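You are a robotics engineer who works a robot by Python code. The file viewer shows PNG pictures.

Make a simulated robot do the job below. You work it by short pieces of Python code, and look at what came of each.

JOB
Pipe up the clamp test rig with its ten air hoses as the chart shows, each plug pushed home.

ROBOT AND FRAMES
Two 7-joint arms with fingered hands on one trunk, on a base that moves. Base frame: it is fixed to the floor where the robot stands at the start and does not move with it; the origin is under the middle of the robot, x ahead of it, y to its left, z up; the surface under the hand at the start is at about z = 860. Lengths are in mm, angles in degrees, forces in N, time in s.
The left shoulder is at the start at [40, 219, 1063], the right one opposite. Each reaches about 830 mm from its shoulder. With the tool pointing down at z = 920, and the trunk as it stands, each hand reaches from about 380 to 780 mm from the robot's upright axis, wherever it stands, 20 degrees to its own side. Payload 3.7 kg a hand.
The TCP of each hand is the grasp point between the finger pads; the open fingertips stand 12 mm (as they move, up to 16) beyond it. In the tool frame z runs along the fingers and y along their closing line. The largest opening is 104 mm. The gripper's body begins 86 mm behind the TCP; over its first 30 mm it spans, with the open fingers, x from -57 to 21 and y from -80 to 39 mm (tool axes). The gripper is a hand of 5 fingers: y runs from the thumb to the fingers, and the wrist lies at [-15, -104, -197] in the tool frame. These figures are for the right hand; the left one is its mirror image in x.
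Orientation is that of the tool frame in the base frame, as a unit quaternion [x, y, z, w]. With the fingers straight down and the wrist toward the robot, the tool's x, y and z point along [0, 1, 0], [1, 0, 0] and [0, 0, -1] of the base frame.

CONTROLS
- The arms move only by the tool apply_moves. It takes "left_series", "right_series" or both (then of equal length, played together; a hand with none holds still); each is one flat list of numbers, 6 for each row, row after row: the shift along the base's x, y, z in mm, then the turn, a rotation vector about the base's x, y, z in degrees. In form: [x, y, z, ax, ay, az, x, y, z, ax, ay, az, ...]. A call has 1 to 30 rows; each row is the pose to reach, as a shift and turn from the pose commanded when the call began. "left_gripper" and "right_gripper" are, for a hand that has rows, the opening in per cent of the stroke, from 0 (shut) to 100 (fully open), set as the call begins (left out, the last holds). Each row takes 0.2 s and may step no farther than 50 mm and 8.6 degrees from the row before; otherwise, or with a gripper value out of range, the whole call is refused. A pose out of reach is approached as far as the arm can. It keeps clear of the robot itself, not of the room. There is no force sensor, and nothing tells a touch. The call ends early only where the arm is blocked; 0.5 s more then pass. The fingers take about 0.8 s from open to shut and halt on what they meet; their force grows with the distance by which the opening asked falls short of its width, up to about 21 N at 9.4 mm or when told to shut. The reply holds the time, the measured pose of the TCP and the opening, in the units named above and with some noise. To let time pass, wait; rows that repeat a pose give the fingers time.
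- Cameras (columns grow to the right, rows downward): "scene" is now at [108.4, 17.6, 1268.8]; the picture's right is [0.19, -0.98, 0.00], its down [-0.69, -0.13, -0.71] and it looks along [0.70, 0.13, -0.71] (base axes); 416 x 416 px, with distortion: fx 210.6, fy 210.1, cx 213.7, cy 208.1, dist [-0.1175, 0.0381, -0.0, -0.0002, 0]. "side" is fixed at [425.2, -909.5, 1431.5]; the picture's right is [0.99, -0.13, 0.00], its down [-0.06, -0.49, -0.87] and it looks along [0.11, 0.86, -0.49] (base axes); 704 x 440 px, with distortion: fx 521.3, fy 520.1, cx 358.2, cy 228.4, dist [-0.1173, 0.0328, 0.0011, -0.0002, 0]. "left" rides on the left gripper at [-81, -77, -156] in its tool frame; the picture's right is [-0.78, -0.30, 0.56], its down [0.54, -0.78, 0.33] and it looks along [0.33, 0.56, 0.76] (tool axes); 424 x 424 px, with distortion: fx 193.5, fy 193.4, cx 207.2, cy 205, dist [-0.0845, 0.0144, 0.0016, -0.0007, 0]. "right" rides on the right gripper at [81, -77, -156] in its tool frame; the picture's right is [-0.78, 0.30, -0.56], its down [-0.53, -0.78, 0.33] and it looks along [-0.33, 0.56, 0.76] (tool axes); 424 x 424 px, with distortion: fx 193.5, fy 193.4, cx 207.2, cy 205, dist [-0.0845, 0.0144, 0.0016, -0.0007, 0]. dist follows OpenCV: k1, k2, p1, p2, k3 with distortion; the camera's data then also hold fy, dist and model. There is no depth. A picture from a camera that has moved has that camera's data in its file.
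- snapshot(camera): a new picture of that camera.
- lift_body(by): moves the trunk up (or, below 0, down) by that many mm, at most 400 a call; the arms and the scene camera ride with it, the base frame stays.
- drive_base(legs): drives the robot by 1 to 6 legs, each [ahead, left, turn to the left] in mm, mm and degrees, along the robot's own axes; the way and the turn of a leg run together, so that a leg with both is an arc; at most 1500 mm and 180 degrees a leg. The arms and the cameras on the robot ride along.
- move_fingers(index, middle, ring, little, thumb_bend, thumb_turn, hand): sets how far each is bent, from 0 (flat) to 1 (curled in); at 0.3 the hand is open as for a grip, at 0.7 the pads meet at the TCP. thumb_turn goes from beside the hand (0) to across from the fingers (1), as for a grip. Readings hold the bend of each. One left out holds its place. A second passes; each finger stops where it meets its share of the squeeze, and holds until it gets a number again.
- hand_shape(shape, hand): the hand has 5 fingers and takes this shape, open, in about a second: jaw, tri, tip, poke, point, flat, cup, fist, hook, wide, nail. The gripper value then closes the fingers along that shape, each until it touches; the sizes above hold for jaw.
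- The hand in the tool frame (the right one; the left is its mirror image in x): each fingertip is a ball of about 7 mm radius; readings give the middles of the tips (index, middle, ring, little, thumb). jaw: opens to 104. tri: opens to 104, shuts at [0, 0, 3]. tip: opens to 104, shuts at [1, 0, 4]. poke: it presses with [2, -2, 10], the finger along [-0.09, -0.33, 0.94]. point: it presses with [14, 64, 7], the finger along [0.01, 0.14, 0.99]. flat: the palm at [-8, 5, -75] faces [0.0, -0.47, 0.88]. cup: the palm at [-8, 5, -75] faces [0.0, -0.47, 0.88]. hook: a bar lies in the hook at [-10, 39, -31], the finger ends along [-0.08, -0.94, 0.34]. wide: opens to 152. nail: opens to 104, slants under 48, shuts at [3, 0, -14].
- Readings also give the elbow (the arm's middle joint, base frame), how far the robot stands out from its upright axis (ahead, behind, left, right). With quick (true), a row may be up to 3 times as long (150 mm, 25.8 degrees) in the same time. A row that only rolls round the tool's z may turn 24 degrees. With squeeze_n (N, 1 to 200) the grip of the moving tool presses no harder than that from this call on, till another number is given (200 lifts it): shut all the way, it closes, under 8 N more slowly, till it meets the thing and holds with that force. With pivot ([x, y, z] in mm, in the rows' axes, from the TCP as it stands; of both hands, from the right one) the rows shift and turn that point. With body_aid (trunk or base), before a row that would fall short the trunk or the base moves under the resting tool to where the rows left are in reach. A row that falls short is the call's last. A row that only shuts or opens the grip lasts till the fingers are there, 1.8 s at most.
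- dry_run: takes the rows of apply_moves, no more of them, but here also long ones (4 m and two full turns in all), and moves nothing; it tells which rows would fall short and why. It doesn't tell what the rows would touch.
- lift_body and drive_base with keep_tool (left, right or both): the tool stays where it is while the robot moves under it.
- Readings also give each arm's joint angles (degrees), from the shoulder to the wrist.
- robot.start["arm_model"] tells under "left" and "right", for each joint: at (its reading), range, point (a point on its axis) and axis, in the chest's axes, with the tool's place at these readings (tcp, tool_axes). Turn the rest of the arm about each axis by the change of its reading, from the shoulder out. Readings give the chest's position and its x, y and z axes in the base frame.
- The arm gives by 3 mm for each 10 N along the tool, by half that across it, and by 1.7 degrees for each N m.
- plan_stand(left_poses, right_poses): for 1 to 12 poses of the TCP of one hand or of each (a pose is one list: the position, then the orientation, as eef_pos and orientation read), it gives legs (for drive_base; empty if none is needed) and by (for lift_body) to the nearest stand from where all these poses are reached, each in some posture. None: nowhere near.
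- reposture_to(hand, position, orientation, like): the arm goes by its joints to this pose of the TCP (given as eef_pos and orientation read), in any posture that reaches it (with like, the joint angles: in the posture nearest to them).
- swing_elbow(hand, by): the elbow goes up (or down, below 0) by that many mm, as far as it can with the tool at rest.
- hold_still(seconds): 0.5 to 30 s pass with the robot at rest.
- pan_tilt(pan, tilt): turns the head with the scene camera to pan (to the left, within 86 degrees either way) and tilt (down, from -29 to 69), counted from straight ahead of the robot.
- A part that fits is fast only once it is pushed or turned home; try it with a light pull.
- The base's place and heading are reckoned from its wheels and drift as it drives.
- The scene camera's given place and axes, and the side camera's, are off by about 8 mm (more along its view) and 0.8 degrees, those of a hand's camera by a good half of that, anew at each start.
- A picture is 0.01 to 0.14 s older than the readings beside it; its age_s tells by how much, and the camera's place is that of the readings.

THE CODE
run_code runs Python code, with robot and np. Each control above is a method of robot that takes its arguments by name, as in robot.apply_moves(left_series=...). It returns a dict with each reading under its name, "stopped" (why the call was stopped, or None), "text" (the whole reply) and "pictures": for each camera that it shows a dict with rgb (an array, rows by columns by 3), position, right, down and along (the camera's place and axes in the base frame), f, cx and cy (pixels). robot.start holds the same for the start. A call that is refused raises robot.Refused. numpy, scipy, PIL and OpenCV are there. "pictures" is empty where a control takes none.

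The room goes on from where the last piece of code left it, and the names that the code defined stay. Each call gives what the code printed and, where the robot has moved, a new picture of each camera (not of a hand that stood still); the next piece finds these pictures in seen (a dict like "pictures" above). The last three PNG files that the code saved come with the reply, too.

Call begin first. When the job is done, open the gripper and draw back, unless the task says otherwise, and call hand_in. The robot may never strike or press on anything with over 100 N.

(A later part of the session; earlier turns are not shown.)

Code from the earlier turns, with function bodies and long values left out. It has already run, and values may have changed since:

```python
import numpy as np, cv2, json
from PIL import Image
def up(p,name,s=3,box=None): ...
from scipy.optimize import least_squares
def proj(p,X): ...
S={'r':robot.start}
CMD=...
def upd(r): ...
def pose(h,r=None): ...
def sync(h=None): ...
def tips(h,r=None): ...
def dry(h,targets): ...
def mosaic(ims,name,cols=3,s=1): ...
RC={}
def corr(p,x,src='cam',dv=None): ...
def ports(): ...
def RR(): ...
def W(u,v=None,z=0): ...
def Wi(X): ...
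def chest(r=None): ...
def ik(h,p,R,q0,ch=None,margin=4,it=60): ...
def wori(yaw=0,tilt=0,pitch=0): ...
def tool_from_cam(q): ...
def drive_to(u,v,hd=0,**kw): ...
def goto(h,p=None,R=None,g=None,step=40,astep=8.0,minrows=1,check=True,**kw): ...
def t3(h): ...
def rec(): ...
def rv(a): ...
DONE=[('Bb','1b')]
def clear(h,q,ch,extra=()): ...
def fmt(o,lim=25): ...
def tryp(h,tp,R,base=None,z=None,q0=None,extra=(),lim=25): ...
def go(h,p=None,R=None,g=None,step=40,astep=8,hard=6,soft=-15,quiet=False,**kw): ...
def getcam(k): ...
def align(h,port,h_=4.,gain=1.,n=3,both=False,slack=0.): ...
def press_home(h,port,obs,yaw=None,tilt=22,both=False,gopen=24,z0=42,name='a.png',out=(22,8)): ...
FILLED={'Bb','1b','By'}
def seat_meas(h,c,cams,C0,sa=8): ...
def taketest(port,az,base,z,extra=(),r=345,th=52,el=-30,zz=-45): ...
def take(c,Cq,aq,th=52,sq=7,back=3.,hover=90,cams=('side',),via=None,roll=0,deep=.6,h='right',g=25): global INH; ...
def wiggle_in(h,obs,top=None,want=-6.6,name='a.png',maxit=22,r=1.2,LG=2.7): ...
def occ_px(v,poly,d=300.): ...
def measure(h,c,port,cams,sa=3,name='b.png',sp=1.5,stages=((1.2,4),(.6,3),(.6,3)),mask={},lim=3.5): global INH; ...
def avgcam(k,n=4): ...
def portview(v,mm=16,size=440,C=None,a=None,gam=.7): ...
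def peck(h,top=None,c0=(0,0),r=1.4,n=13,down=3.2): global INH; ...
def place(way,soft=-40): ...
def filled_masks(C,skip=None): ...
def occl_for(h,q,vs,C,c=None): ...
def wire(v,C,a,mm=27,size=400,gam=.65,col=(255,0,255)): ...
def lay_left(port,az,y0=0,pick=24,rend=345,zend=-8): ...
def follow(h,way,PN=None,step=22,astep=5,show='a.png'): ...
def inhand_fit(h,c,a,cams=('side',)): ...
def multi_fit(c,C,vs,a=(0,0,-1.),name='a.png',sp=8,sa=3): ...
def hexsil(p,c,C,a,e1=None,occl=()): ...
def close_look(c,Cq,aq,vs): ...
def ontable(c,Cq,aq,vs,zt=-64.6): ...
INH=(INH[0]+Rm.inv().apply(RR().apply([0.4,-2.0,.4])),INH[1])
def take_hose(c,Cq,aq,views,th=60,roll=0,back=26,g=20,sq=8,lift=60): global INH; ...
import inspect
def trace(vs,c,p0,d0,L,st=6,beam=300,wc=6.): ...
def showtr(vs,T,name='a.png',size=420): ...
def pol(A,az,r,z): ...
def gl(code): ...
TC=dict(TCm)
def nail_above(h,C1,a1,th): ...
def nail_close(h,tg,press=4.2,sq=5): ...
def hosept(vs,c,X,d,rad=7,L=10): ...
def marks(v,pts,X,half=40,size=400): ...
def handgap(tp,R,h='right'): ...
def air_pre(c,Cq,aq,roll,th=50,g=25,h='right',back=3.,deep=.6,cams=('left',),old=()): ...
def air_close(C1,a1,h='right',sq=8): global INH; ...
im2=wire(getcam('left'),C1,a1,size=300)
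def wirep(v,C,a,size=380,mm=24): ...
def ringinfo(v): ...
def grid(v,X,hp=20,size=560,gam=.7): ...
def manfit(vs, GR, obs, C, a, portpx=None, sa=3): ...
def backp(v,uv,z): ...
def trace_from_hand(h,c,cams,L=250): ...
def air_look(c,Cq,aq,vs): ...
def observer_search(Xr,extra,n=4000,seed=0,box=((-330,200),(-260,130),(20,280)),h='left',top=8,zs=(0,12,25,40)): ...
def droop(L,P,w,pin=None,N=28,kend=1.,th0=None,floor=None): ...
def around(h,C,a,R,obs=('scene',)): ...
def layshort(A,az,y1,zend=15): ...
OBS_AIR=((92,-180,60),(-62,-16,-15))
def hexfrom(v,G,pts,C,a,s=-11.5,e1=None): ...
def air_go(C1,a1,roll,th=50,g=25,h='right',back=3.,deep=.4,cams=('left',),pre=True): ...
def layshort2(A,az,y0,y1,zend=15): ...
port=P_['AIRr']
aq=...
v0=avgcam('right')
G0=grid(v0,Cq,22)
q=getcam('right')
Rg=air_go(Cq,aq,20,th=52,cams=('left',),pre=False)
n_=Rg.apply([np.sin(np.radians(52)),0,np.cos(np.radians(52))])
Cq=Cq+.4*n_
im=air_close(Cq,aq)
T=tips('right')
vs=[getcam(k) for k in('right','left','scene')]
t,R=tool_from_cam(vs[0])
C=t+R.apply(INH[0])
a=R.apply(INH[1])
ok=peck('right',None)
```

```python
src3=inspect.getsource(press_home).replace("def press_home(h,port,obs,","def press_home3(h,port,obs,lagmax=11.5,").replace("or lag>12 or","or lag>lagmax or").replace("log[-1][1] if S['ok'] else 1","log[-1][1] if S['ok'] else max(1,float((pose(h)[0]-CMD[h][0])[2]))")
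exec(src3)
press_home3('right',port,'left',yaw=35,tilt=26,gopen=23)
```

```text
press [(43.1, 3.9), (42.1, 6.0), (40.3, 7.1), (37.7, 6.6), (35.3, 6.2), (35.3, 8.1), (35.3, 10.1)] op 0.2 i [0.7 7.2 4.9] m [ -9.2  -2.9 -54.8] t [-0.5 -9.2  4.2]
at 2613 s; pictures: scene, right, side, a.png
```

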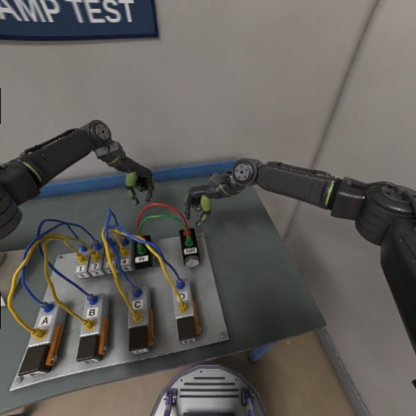

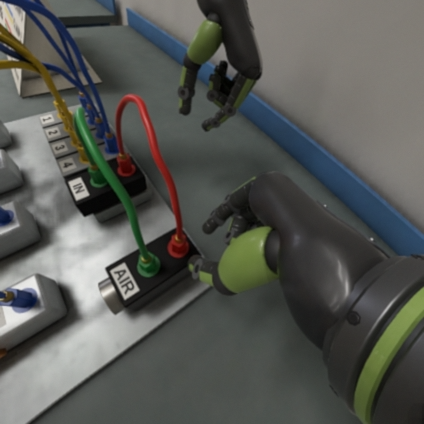

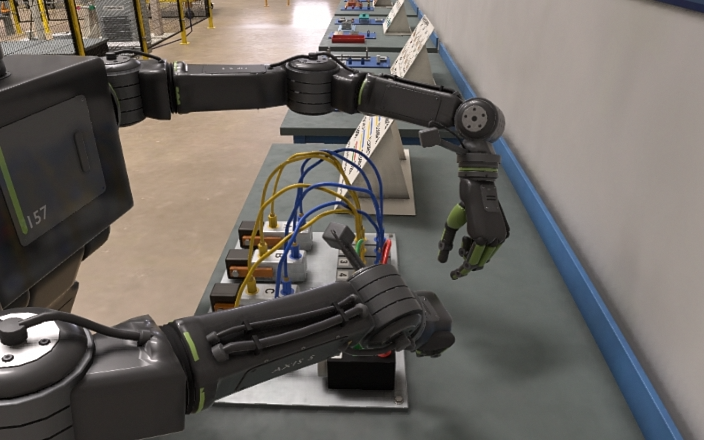

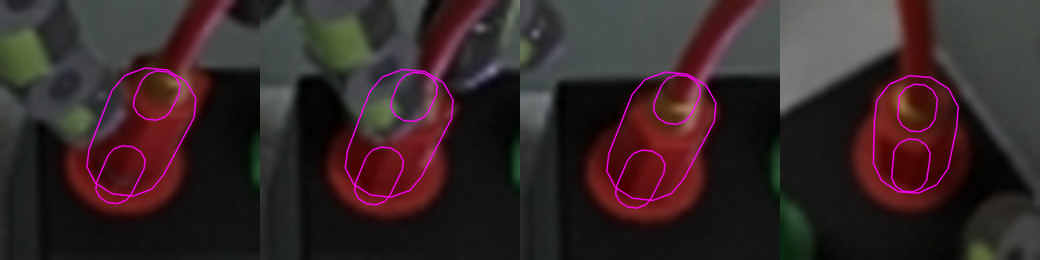

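```python
FILLED.add('AIRr'); DONE.append(('INr','AIRr'))
go('right',W(40,-390,110),wori(30,22),step=20,soft=-40); go('right',W(20,-470,160),wori(20,10))
go('left',W(108,-185,180),wori(*OBS_AIR[1]),step=25); go('left',W(50,-140,290),wori(-40,-18,-5)); go('left',W(-20,-20,300),wori(-20,-20))
def look_search(h,targets,cambox,n=6000,top=5,seed=0,minclear=22):
    rng=np.random.default_rng(seed); T=np.array([ports()[k] for k in targets])+[0,0,6]; ch=chest(); q0=S['r'][h+'_joint angles']; s=1 if h=='left' else -1; cand=[]
    for i in range(n):
        cr=np.array([rng.uniform(*b) for b in cambox]); an=(rng.uniform(-100,110),rng.uniform(-100,100),rng.uniform(-50,60)); R=wori(*an); cam=W(*cr); d=(T-cam)@(R.as_matrix()@RC[h])
        if d[:,2].min()<60: continue
        xy=d[:,:2]/d[:,2:]
        if np.hypot(*xy.T).max()>.85 or not np.all((s*xy[:,0]>.16)|(xy[:,1]<-.27)): continue
        tp=cam-R.apply(TC[h])
        if Wi(tp)[2]<-35 and Wi(tp)[0]>-360: continue
        cand.append((np.linalg.norm(d,axis=1).max()+1.2*cr[2],tp,an,cr))
    cand.sort(key=lambda c:c[0]); out=[]
    for sc_,tp,an,cr in cand[:260]:
        q,e,p_=ik(h,tp,wori(*an),q0,ch)
        if e>1 or not 20<q[3]<135: continue
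        o=clear(h,q,ch)
        if min(v[0] for v in o.values())<minclear: continue
        out.append((tp,an)); print(Wi(tp).round().tolist(),np.round(an).tolist(),'cam',cr.round().tolist(),round(sc_),fmt(o,35),np.round(q).astype(int).tolist())
        if len(out)>=top: break
    print(len(cand),'candidates'); return out
LR=look_search('right',['2b','3b','4b','INr','INg'],((50,200),(-380,-200),(30,120)),n=30000)
```

```text
231 candidates
at 2621 s; pictures: scene, right, left, side
```

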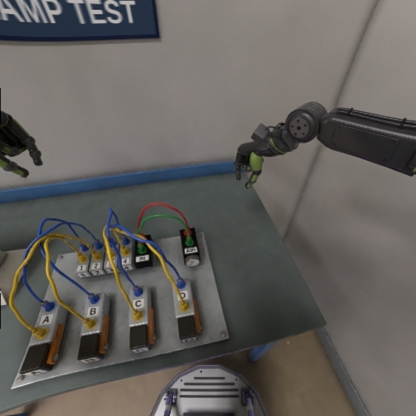

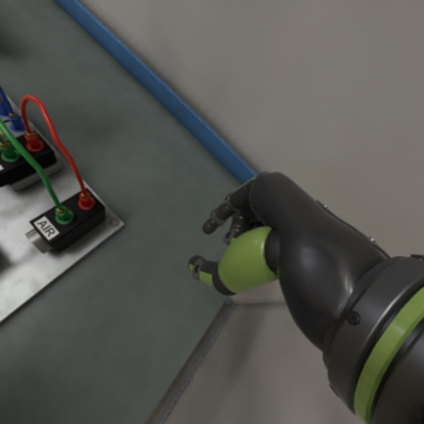

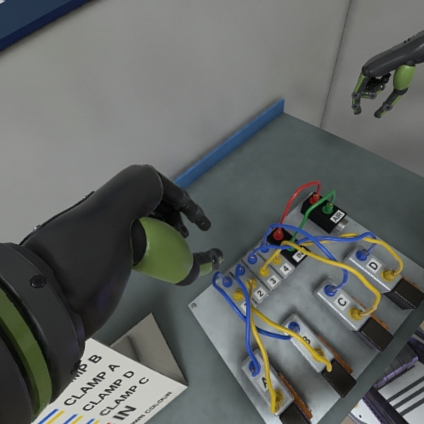

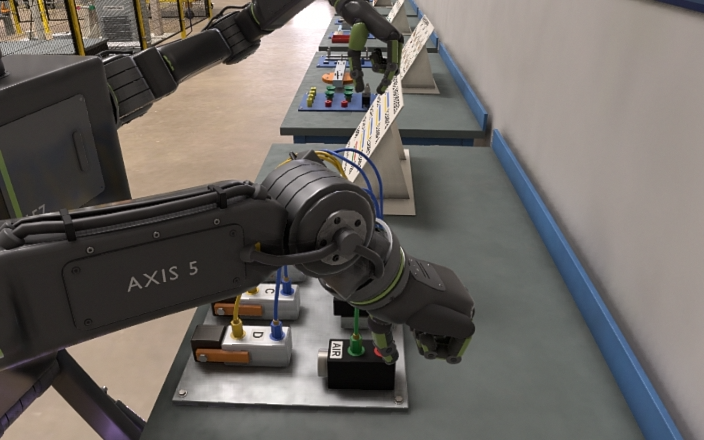

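```python
go('right',W(-40,-480,330),wori(15,5))
sd=avgcam('side',6); im=sd['rgb'][205:375,215:415]; g_=np.clip((im/255.)**.75*255,0,255).astype(np.uint8); Image.fromarray(cv2.resize(g_,None,fx=7,fy=7,interpolation=cv2.INTER_CUBIC)).save('a.png')
LR=look_search('right',['AIRr','AIRg','INr','INg','4y'],((-170,140),(-520,-390),(20,130)),n=25000,top=4)
LR2=look_search('right',['Db','Dy','Cb','Cy'],((-260,-40),(-500,-360),(10,120)),n=25000,top=4)
```

```text
[77.0, -255.0, 2.0] [103.0, -28.0, 24.0] cam [-38.0, -397.0, 63.0] 358 INrAIRr:palmA22 [66, -1, -68, 34, 126, -59, -113]
[57.0, -316.0, 92.0] [106.0, -63.0, 34.0] cam [-95.0, -425.0, 47.0] 370 INrAIRr:knuck28 [64, 28, -84, 79, 8, 24, 10]
[56.0, -302.0, 11.0] [86.0, -14.0, 50.0] cam [-71.0, -445.0, 38.0] 374 blk:thumb25 INrAIRr:palmA29 [53, 6, -50, 39, 133, -63, -109]
[81.0, -329.0, -6.0] [99.0, -33.0, 34.0] cam [-52.0, -466.0, 23.0] 374 clear [58, 8, -57, 39, 130, -60, -122]
397 candidates
[-97.0, -294.0, 8.0] [77.0, -13.0, 58.0] cam [-243.0, -419.0, 14.0] 295 INgAIRg:knuck31 blk:thumb31 [49, 37, -86, 94, 18, 29, 28]
[-99.0, -288.0, 18.0] [70.0, -2.0, 59.0] cam [-240.0, -419.0, 32.0] 317 INgAIRg:knuck25 blk:thumb31 [57, 36, -97, 93, 30, 33, 26]
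[-111.0, -279.0, 21.0] [107.0, -28.0, 51.0] cam [-214.0, -441.0, 25.0] 323 blk:thumb29 Db3b:knuck31 [83, 25, -130, 88, 45, 51, 10]
[-105.0, -307.0, 20.0] [89.0, -17.0, 53.0] cam [-231.0, -452.0, 35.0] 350 clear [81, 32, -127, 93, 50, 46, 11]
210 candidates
at 2623 s; pictures: scene, right, side, a.png
```

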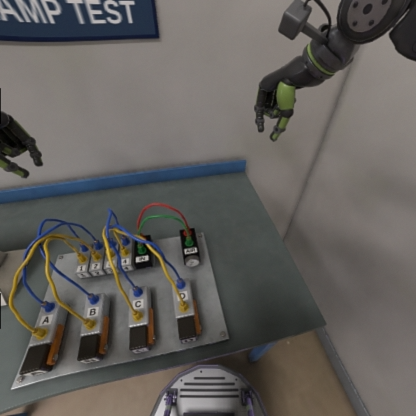

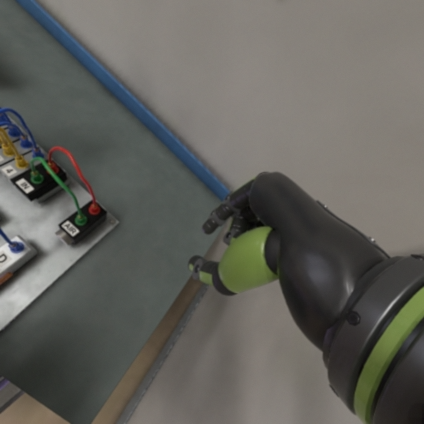

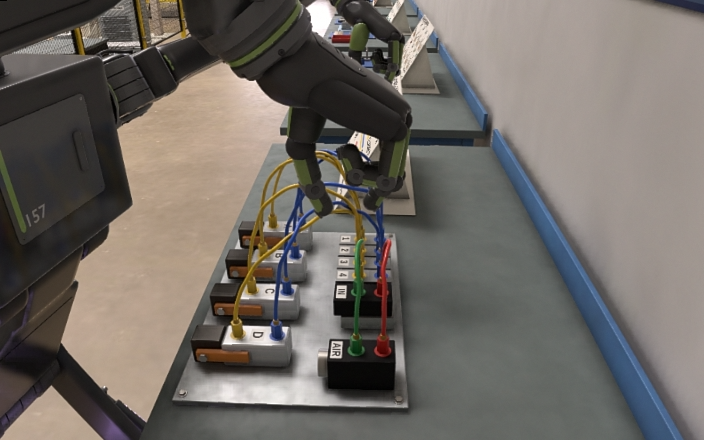

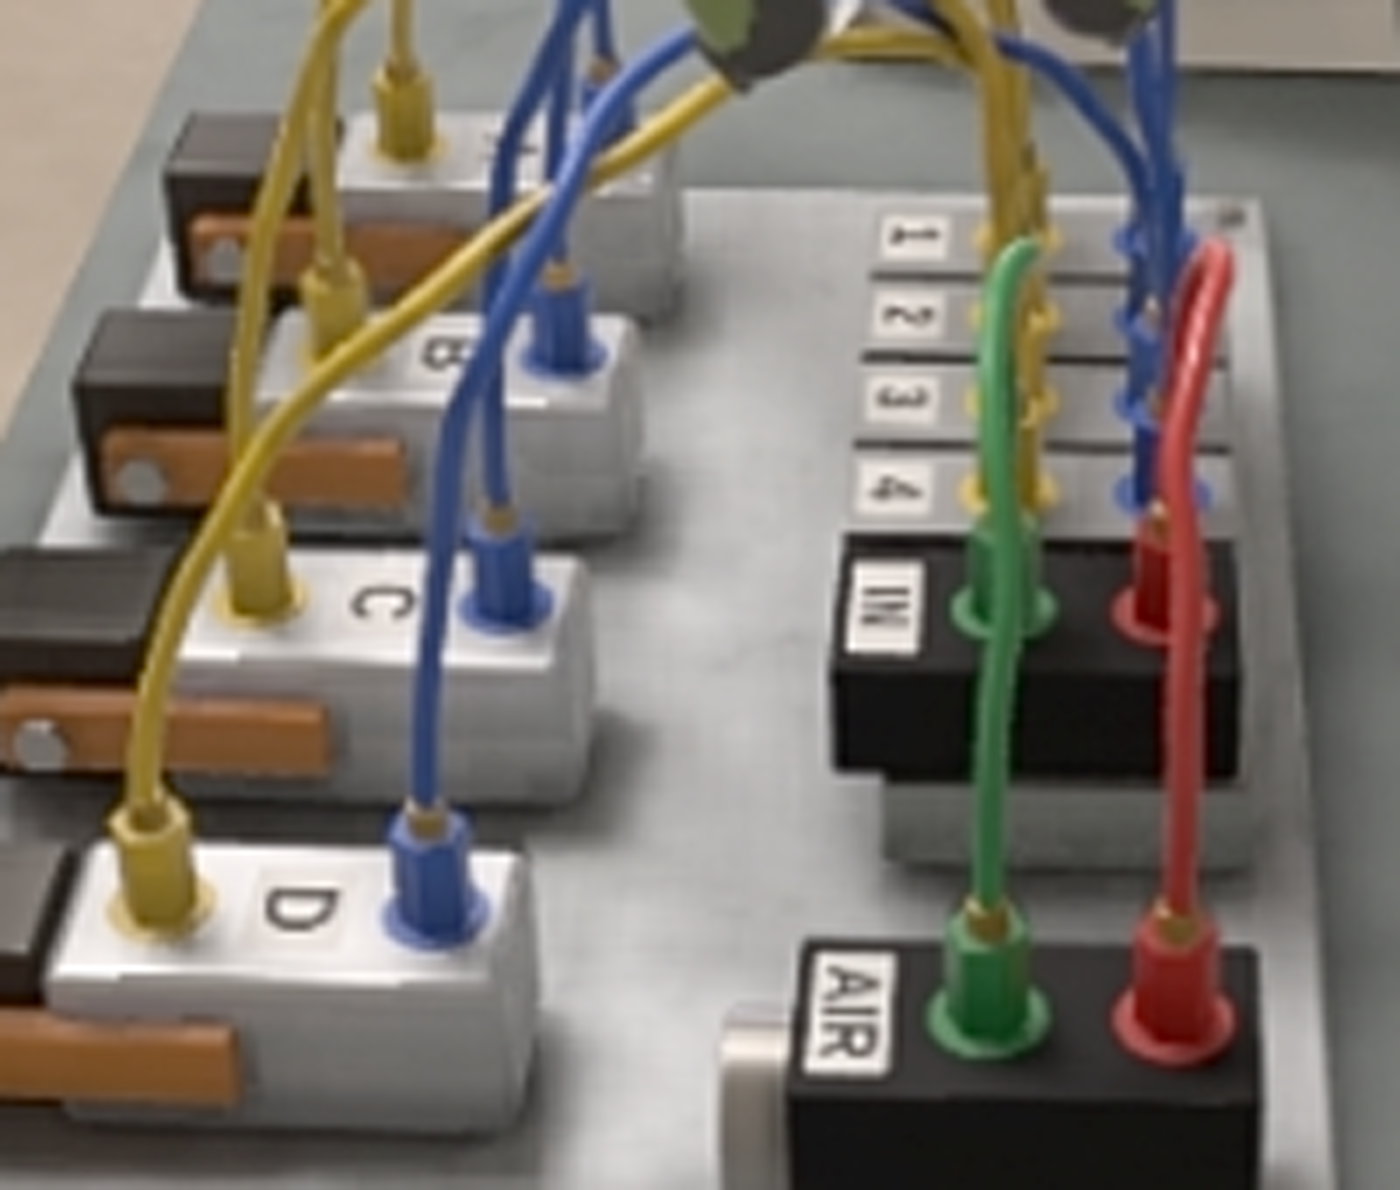

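```python
src=inspect.getsource(look_search).replace("minclear=22):","minclear=22,base=None,z=1190):").replace("def look_search(","def look_search2(").replace("ch=chest();","ch=chest() if base is None else chest_at(*W(base[0],base[1])[:2],RIG['yaw']+base[2],z);").replace("rng.uniform(-100,110)","rng.uniform(-100,135)")
exec(src)
for base,z in(((-490,-200,20),1150),((-480,-230,30),1120)):
    print(base,z); L_=look_search2('right',['1b','2b','3b','4b','INr'],((40,200),(-400,-180),(30,170)),n=30000,top=4,base=base,z=z)
```

```text
(-490, -200, 20) 1150
[88.0, -82.0, -2.0] [103.0, 1.0, 34.0] cam [47.0, -249.0, 85.0] 366 INrAIRr:cam29 [67, 32, -70, 55, 141, -63, -85]
[94.0, -115.0, 10.0] [123.0, -11.0, 50.0] cam [87.0, -304.0, 41.0] 368 INrAIRr:fore27 [67, 23, -63, 27, 151, -92, -108]
[100.0, -117.0, 45.0] [131.0, -28.0, 51.0] cam [73.0, -308.0, 49.0] 378 clear [62, 31, -56, 46, 152, -81, -112]
[108.0, -91.0, -2.0] [127.0, -22.0, 16.0] cam [67.0, -257.0, 87.0] 381 clear [76, 31, -77, 56, 132, -66, -102]
561 candidates
(-480, -230, 30) 1120
[88.0, -82.0, -2.0] [103.0, 1.0, 34.0] cam [47.0, -249.0, 85.0] 366 INrAIRr:cam29 [68, 48, -73, 73, 145, -52, -79]
[94.0, -115.0, 10.0] [123.0, -11.0, 50.0] cam [87.0, -304.0, 41.0] 368 clear [61, 44, -63, 57, 158, -75, -103]
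[45.0, -89.0, -32.0] [68.0, 53.0, 18.0] cam [72.0, -232.0, 95.0] 372 table:knuck25 [64, 46, -77, 67, 155, -58, -43]
[100.0, -117.0, 45.0] [131.0, -28.0, 51.0] cam [73.0, -308.0, 49.0] 378 clear [56, 49, -55, 67, 159, -68, -109]
561 candidates
at 2623 s; pictures: none, as the robot has not moved
```

```python
LL=look_search('left',['1b','2b','3b','4b','2y','3y'],((50,230),(-80,150),(70,230)),n=40000,top=6,minclear=25)
```

```text
[58.0, -7.0, -19.0] [-39.0, -16.0, -42.0] cam [81.0, -71.0, 162.0] 392 table:knuck33 Ab2b:fore34 [83, 38, -104, 40, 110, -83, -17]
[43.0, 5.0, 4.0] [-34.0, -14.0, -41.0] cam [63.0, -59.0, 185.0] 429 clear [87, 47, -104, 55, 107, -81, -7]
[51.0, -39.0, -9.0] [-55.0, -32.0, -19.0] cam [53.0, -16.0, 183.0] 431 clear [80, 45, -100, 43, 132, -79, -38]
[72.0, -44.0, -3.0] [-76.0, -21.0, -31.0] cam [58.0, -70.0, 187.0] 432 Bb1b:fore30 Ab2b:fore31 [83, 31, -101, 33, 114, -89, -52]
[75.0, 2.0, -1.0] [-37.0, -24.0, -29.0] cam [84.0, -17.0, 191.0] 460 clear [83, 45, -101, 41, 121, -78, -21]
[90.0, -25.0, 6.0] [-48.0, -28.0, -11.0] cam [62.0, 7.0, 194.0] 469 clear [80, 46, -97, 40, 133, -74, -41]
526 candidates
at 2623 s; pictures: none, as the robot has not moved
```

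```python
for box in(((-150,-60),(90,165),(50,180)),((20,130),(70,170),(50,200))):
    print(box); L_=look_search2('left',['1b','2b','3b','4b','1y','3y'],box,n=40000,top=4,base=(-540,-199,10),z=1190,minclear=18)
```

```text
((-150, -60), (90, 165), (50, 180))
[45.0, 40.0, 59.0] [-87.0, 46.0, 33.0] cam [-128.0, 124.0, 58.0] 350 Bb1b:knuck21 chart:wrist27 By1y:palmA34 [49, 42, -49, 77, 133, -39, -113]
[40.0, 67.0, 72.0] [-83.0, 47.0, 36.0] cam [-140.0, 137.0, 64.0] 375 chart:wrist25 [43, 44, -42, 81, 132, -37, -111]
[30.0, 16.0, 70.0] [-76.0, 23.0, 48.0] cam [-135.0, 114.0, 86.0] 385 chart:wrist20 Bb1b:knuck21 [51, 40, -52, 73, 146, -45, -103]
[31.0, 33.0, 81.0] [-79.0, 32.0, 47.0] cam [-142.0, 120.0, 85.0] 391 chart:wrist28 Bb1b:knuck30 [47, 42, -47, 77, 143, -42, -105]
1086 candidates
((20, 130), (70, 170), (50, 200))
486 candidates
at 2623 s; pictures: none, as the robot has not moved
```

```python
go('right',W(-100,-560,280),wori(5,10))
drive_to(-545,-199,10)
upd(robot.lift_body(by=float(1190-chest()[0][2]))); sync()
print(Wi(pose('left')[0]),Wi(pose('right')[0]))
go('right',W(-40,-450,250),wori(20,10))
go('left',W(-60,90,290),wori(-30,-8,12)); go('left',W(10,112,170),wori(-45,0,22),step=25); go('left',W(14,108,62),wori(-48,4,26),step=20)
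def big(v,X,hp,size=900,gam=.65): return grid(v,X,hp,size,gam)[0]
va=avgcam('left',6); im1=big(va,W(-19,-75,10),62)
go('left',W(35,95,50),wori(-52,4,26),step=12); vb=avgcam('left',6); im2=big(vb,W(-19,-75,10),62)
mosaic([im1,im2],'a.png',2)
```

```text
base [-541.  -198.5   10. ]
[-175.   215.3  270.2] [ -39.1 -313.5  248.6]
Traceback (most recent call last):
  File "code328", line 9, in <module>
    go('left',W(35,95,50),wori(-52,4,26),step=12); vb=avgcam('left',6); im2=big(vb,W(-19,-75,10),62)
    ~~^^^^^^^^^^^^^^^^^^^^^^^^^^^^^^^^^^^^^^^^^^^
  File "code70", line 13, in go
    if bad: raise Short('path: '+fmt(o))
            ^^^^^^^^^^^^^^^^^^^^^^^^^^^^
Short: path: chart:wrist-1
at 2635 s; pictures: scene, right, left, side
```

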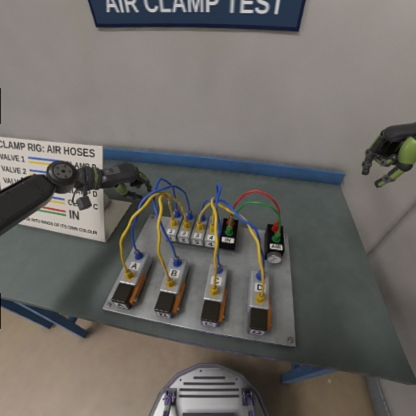

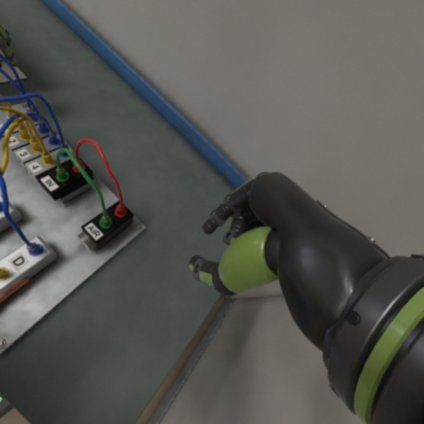

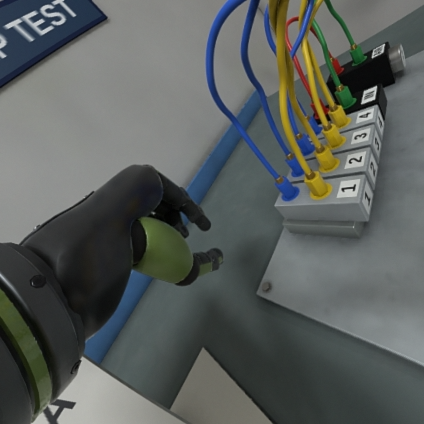

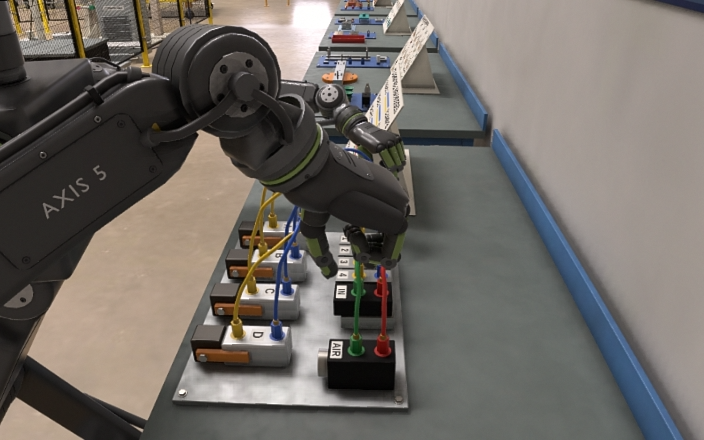

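```python
go('left',W(-12,100,62),wori(-48,4,26),step=12); vb=avgcam('left',6); im2=big(vb,W(-19,-75,10),62)
mosaic([im1,im2],'a.png',2)
```

```text
at 2636 s; pictures: scene, left, side, a.png
```

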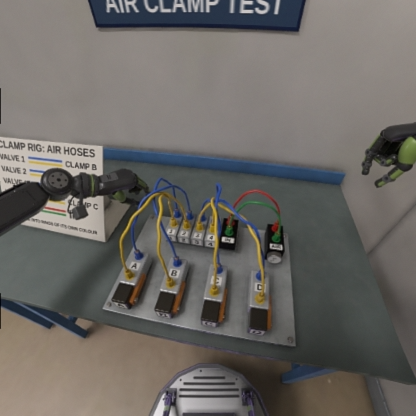

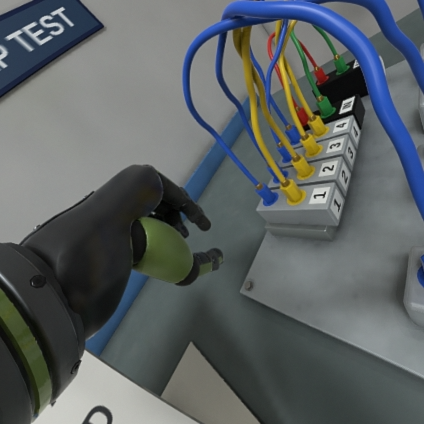

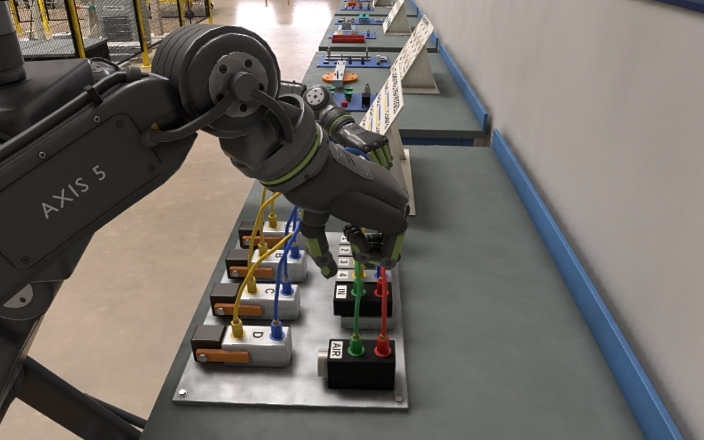

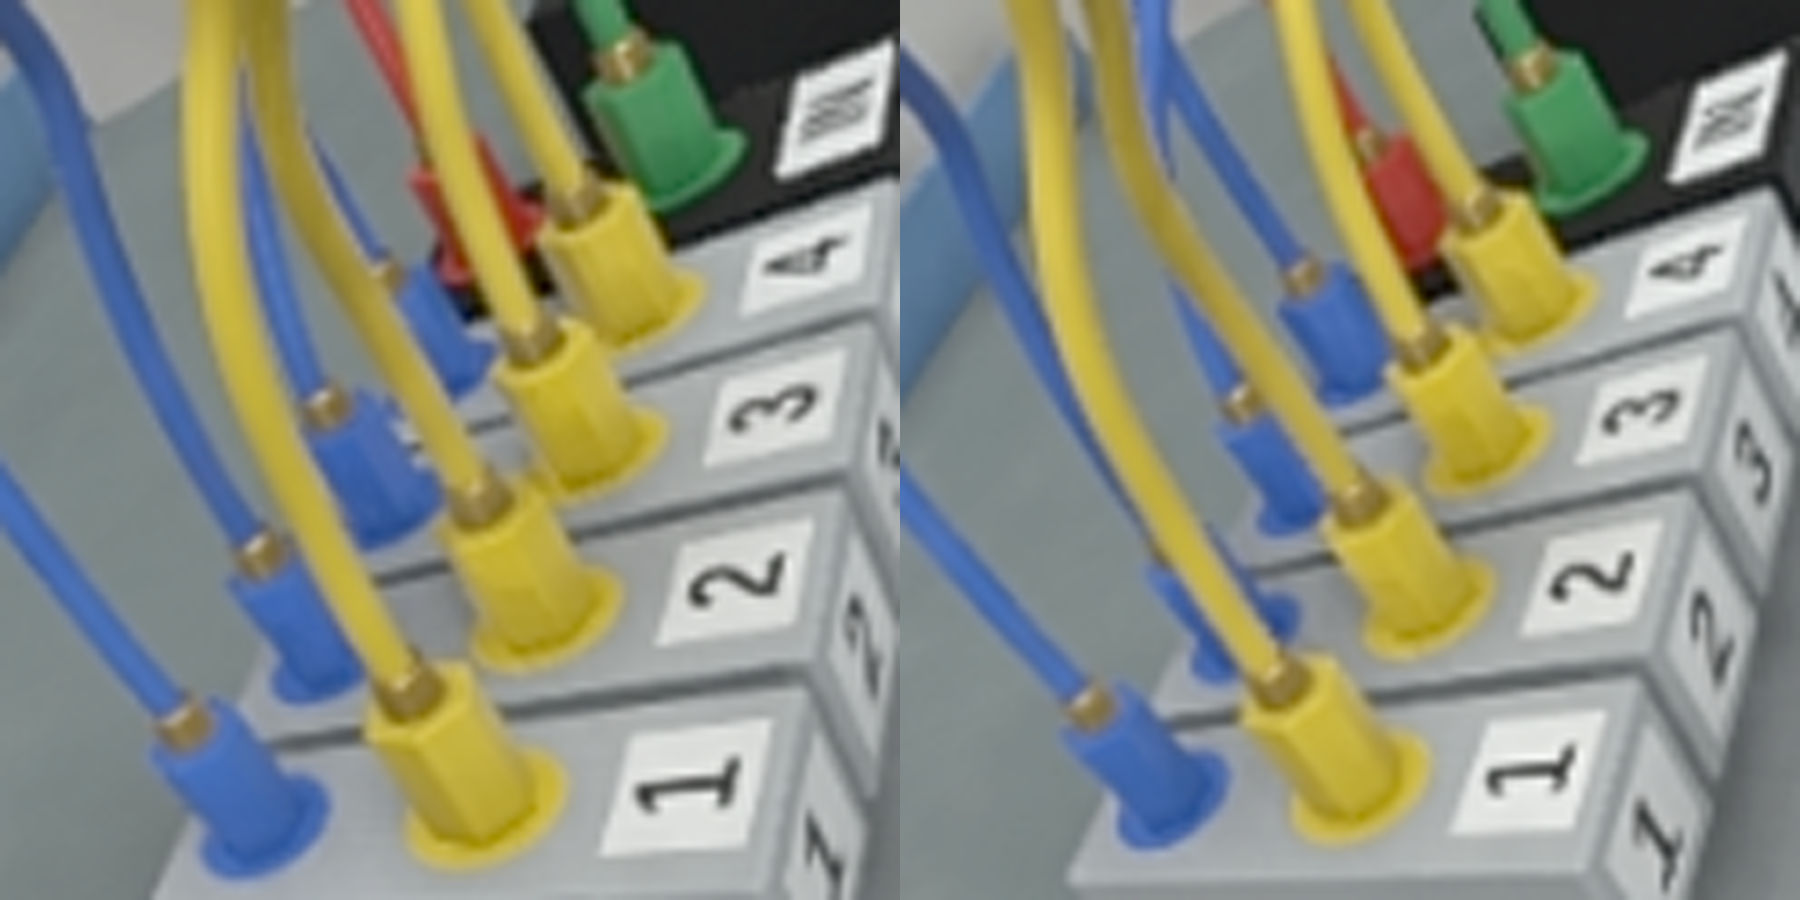

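```python
G=grid(va,W(-19,-75,10),62,900); pts={'1b':(185,727),'2b':(260,555),'3b':(326,407),'4b':(385,273),'1y':(410,690),'2y':(482,502),'3y':(535,342),'4y':(580,203),'INg':(625,58)}
P_=ports(); ks=list(pts)
def f_(x): return np.r_[np.concatenate([proj(corr(va,x[:6]),P_[k]+[0,0,26+x[6+i]])[0]-G[1](*pts[k]) for i,k in enumerate(ks)])/.3,x[:3]/2,x[3:6]/.3,x[6:]/2]
r=least_squares(f_,np.zeros(6+len(ks))); print({k:round(float(z),1) for k,z in zip(ks,r.x[6:]-np.median(r.x[6:]))})
go('left',W(5,112,170),wori(-45,0,22),step=20); go('left',W(-60,90,290),wori(-30,-8,12)); go('left',W(-220,170,260),wori(-10,-20))
LL=look_search('left',['Ab','Ay','Bb','By'],((-330,-150),(150,300),(40,170)),n=25000,top=5,minclear=28)
```

```text
{'1b': 0.0, '2b': 0.4, '3b': 0.4, '4b': 1.1, '1y': -0.2, '2y': -0.8, '3y': -0.7, '4y': -0.3, 'INg': 0.7}
[-123.0, 108.0, -23.0] [-37.0, -26.0, 44.0] cam [-267.0, 214.0, 49.0] 344 table:thumb31 chart:palmB32 [27, 57, -45, 78, 159, -56, -89]
[-116.0, 104.0, 19.0] [-60.0, -4.0, 55.0] cam [-266.0, 222.0, 49.0] 352 clear [24, 53, -32, 78, 154, -65, -98]
[-110.0, 107.0, 39.0] [-95.0, 32.0, 45.0] cam [-252.0, 238.0, 48.0] 360 clear [35, 58, -43, 80, 155, -68, -119]
[-100.0, 119.0, -27.0] [-75.0, 7.0, 30.0] cam [-231.0, 231.0, 59.0] 364 clear [65, 59, -87, 74, 159, -58, -109]
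[-107.0, 60.0, 10.0] [-54.0, -21.0, 42.0] cam [-224.0, 192.0, 89.0] 370 blk:thumb31 [48, 54, -64, 77, 157, -62, -85]
488 candidates
at 2640 s; pictures: scene, left, side
```

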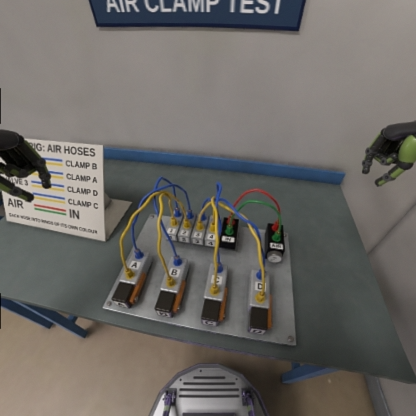

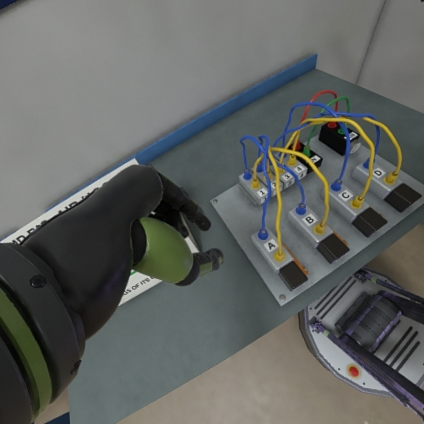

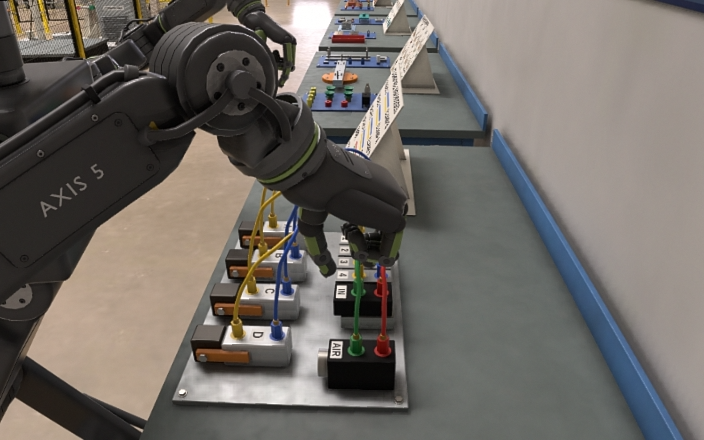

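```python
for cand in ((-215,190,10,-15,-35,10),(-205,175,5,-20,-35,20)):
    R=wori(*cand[3:]); tp=W(*cand[:3]); print(cand,tryp('left',tp,R,q0=S['r']['left_joint angles'],lim=60),'cam',Wi(tp+R.apply(TC['left'])).round(),dry('left',[(tp,R)])['text'][:22].strip())
go('left',W(-215,185,120),wori(-15,-35,10),step=25); go('left',W(-205,175,8),wori(-20,-35,20),step=20)
vc=avgcam('left',6); mosaic([big(vc,W(-188,20,0),75),big(vc,W(-188,-200,0),40)],'a.png',2)
```

```text
(-215, 190, 10, -15, -35, 10) clear j4=101 cam [-313.  240.  169.] every row is in reach
(-205, 175, 5, -20, -35, 20) clear j4=98 cam [-322.  242.  143.] every row is in reach
at 2645 s; pictures: scene, left, side, a.png
```

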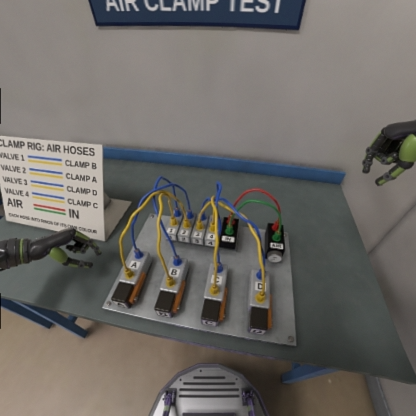

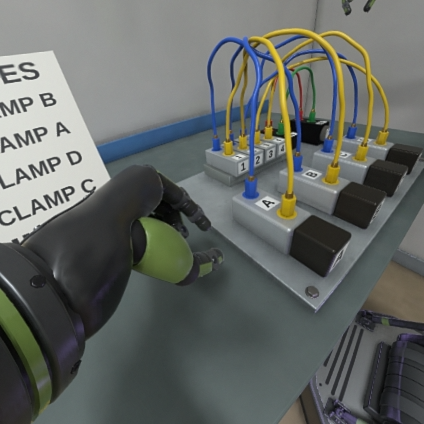

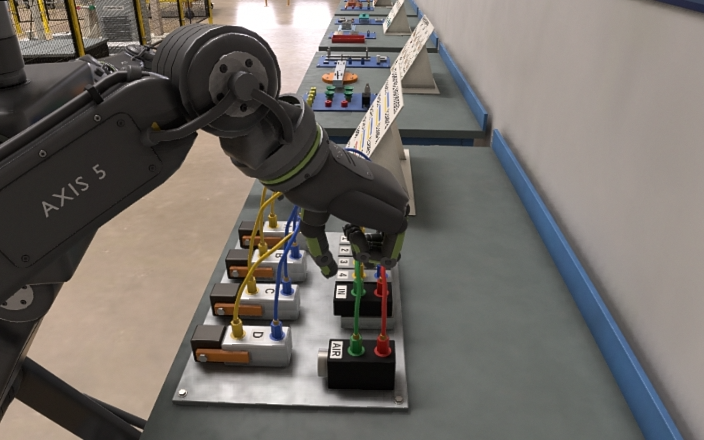

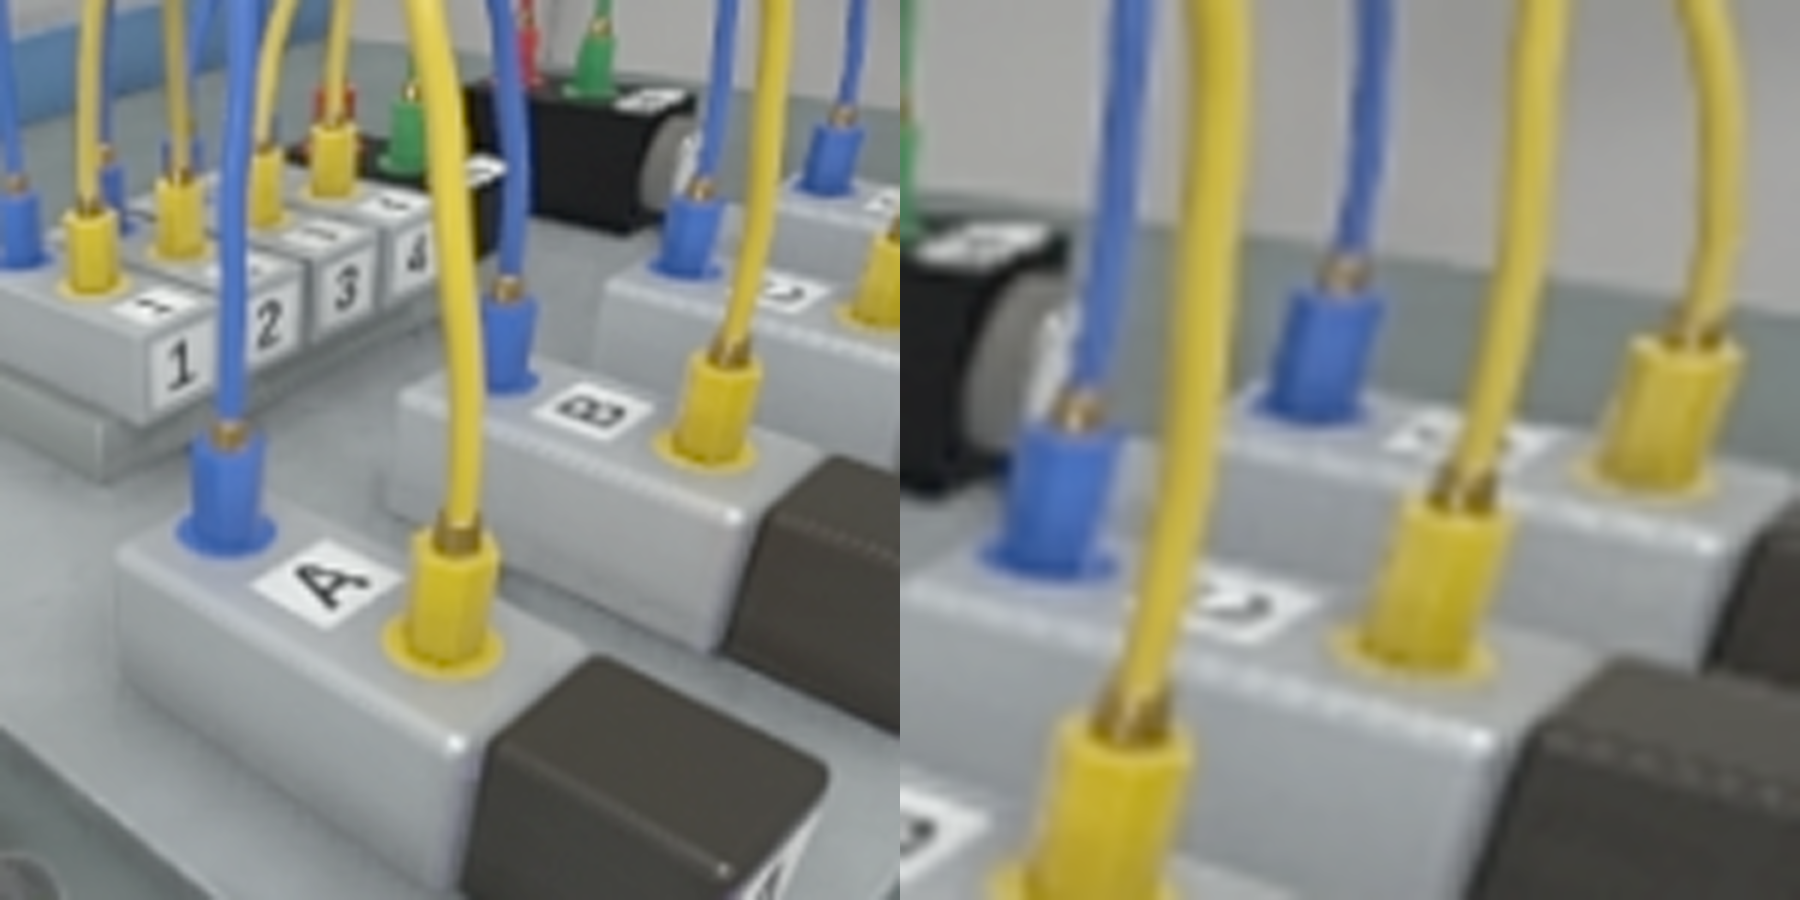

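```python
go('left',W(-225,190,130),wori(-12,-30,10),step=25); go('left',W(-240,200,270),wori(0,-15))
go('right',W(-90,-480,270),wori(15,10))
sc=avgcam('scene',5)
drive_to(-760,-190,8)
goto('left',g=100,minrows=5); goto('right',g=100,minrows=5)
upd(robot.hold_still(seconds=4))
print(Wi(pose('left')[0]),Wi(pose('right')[0]),t3('left'),t3('right'))
up(sc['rgb'][135:350,0:310],'a.png',5); up(avgcam('side',4)['rgb'][100:420,170:470],'b.png',3)
```

```text
base [-753.1 -191.5    8. ]
[-440.   197.1  267.5] [-314.4 -490.1  269.2] op 103.3 i [-0.3 57.5  2.7] m [  8.6  -4.4 -46.6] t [  0.2 -59.4   1.5] op 99.0 i [-0.3 59.3  2.2] m [ -9.4  -3.5 -47.5] t [  0.5 -60.2   0.9]
at 2664 s; pictures: scene, right, left, side, a.png, b.png
```

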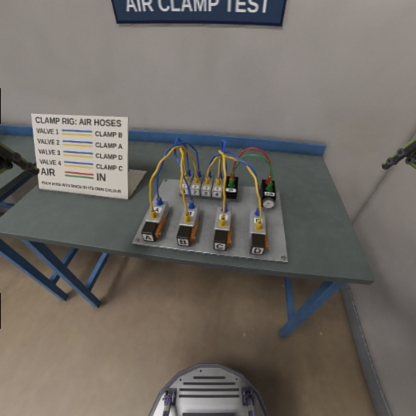

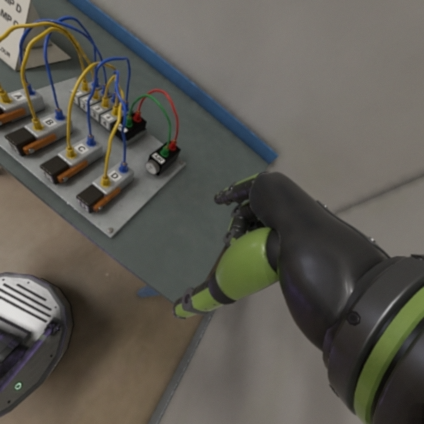

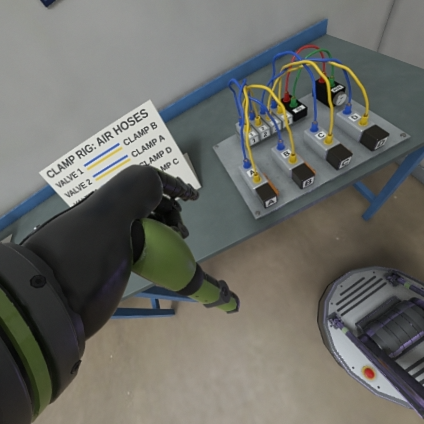

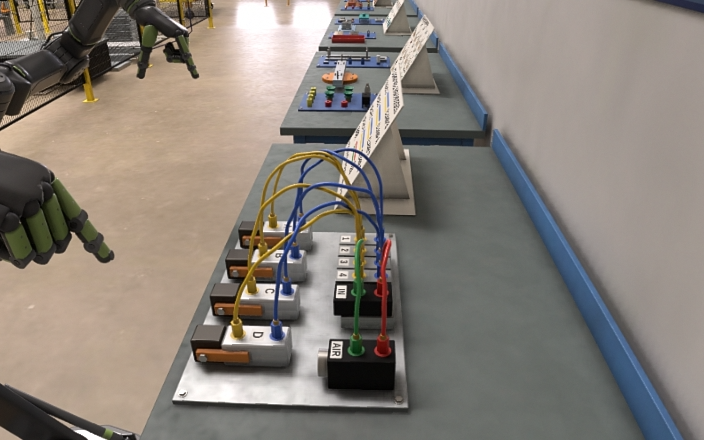

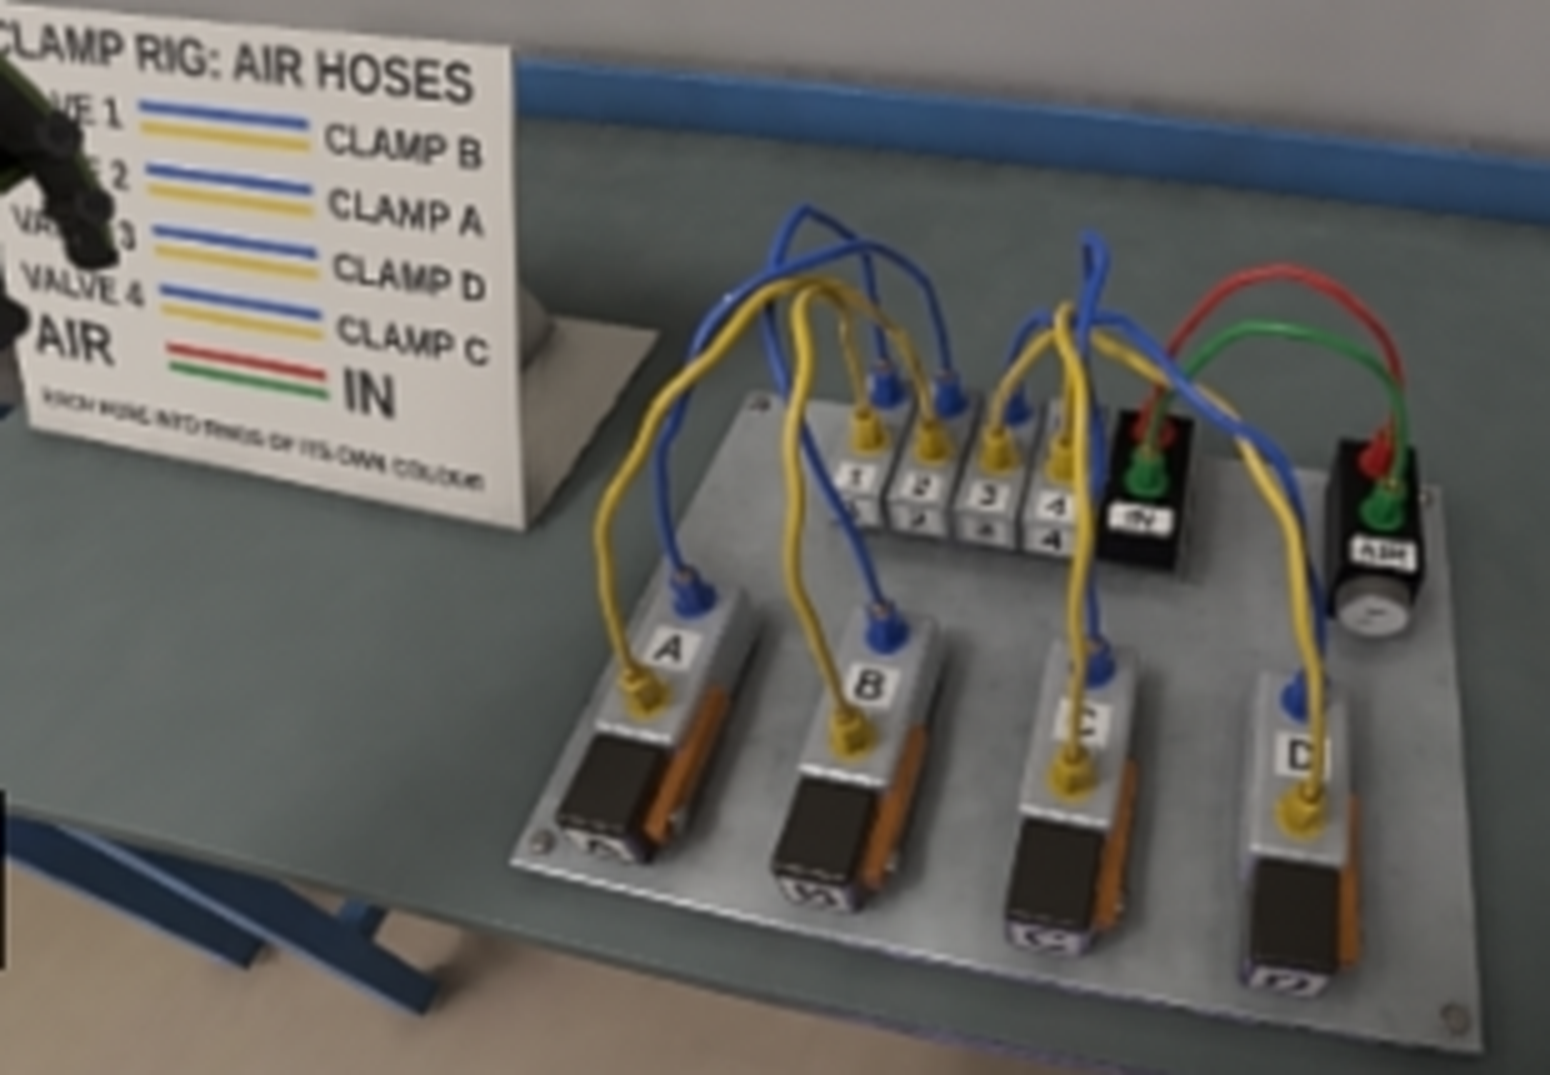

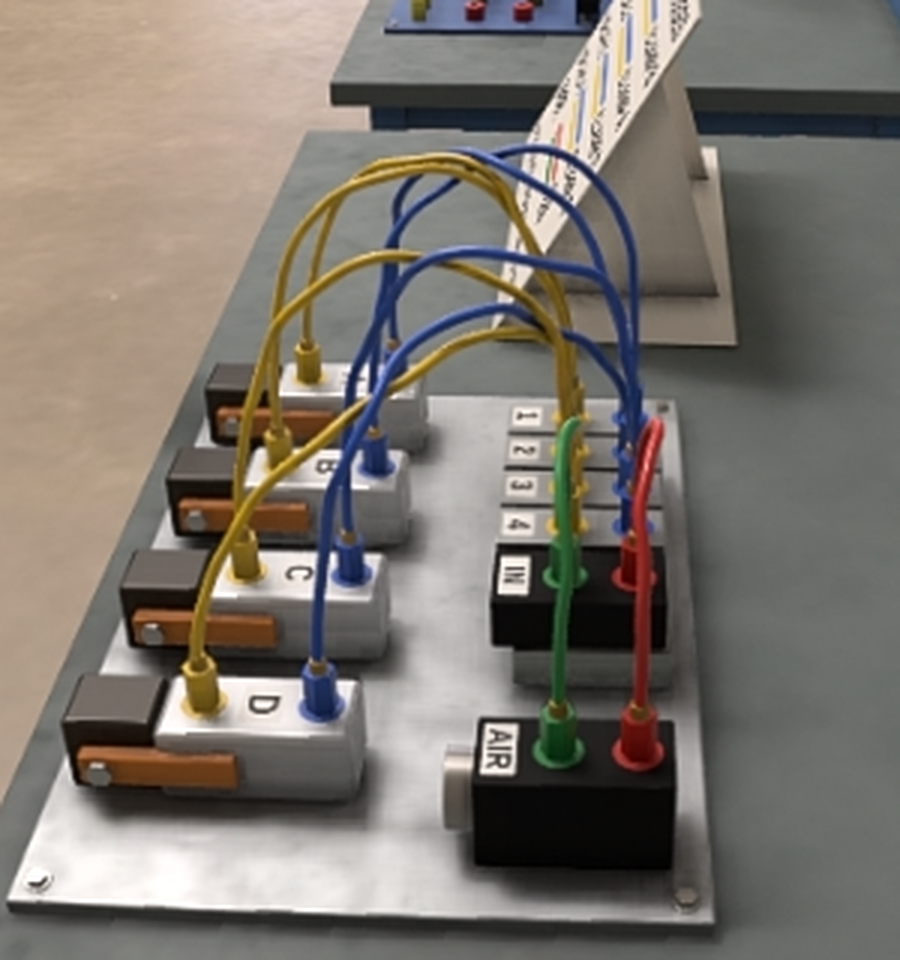

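Request:
hand_in()

```text
Handed in.
```

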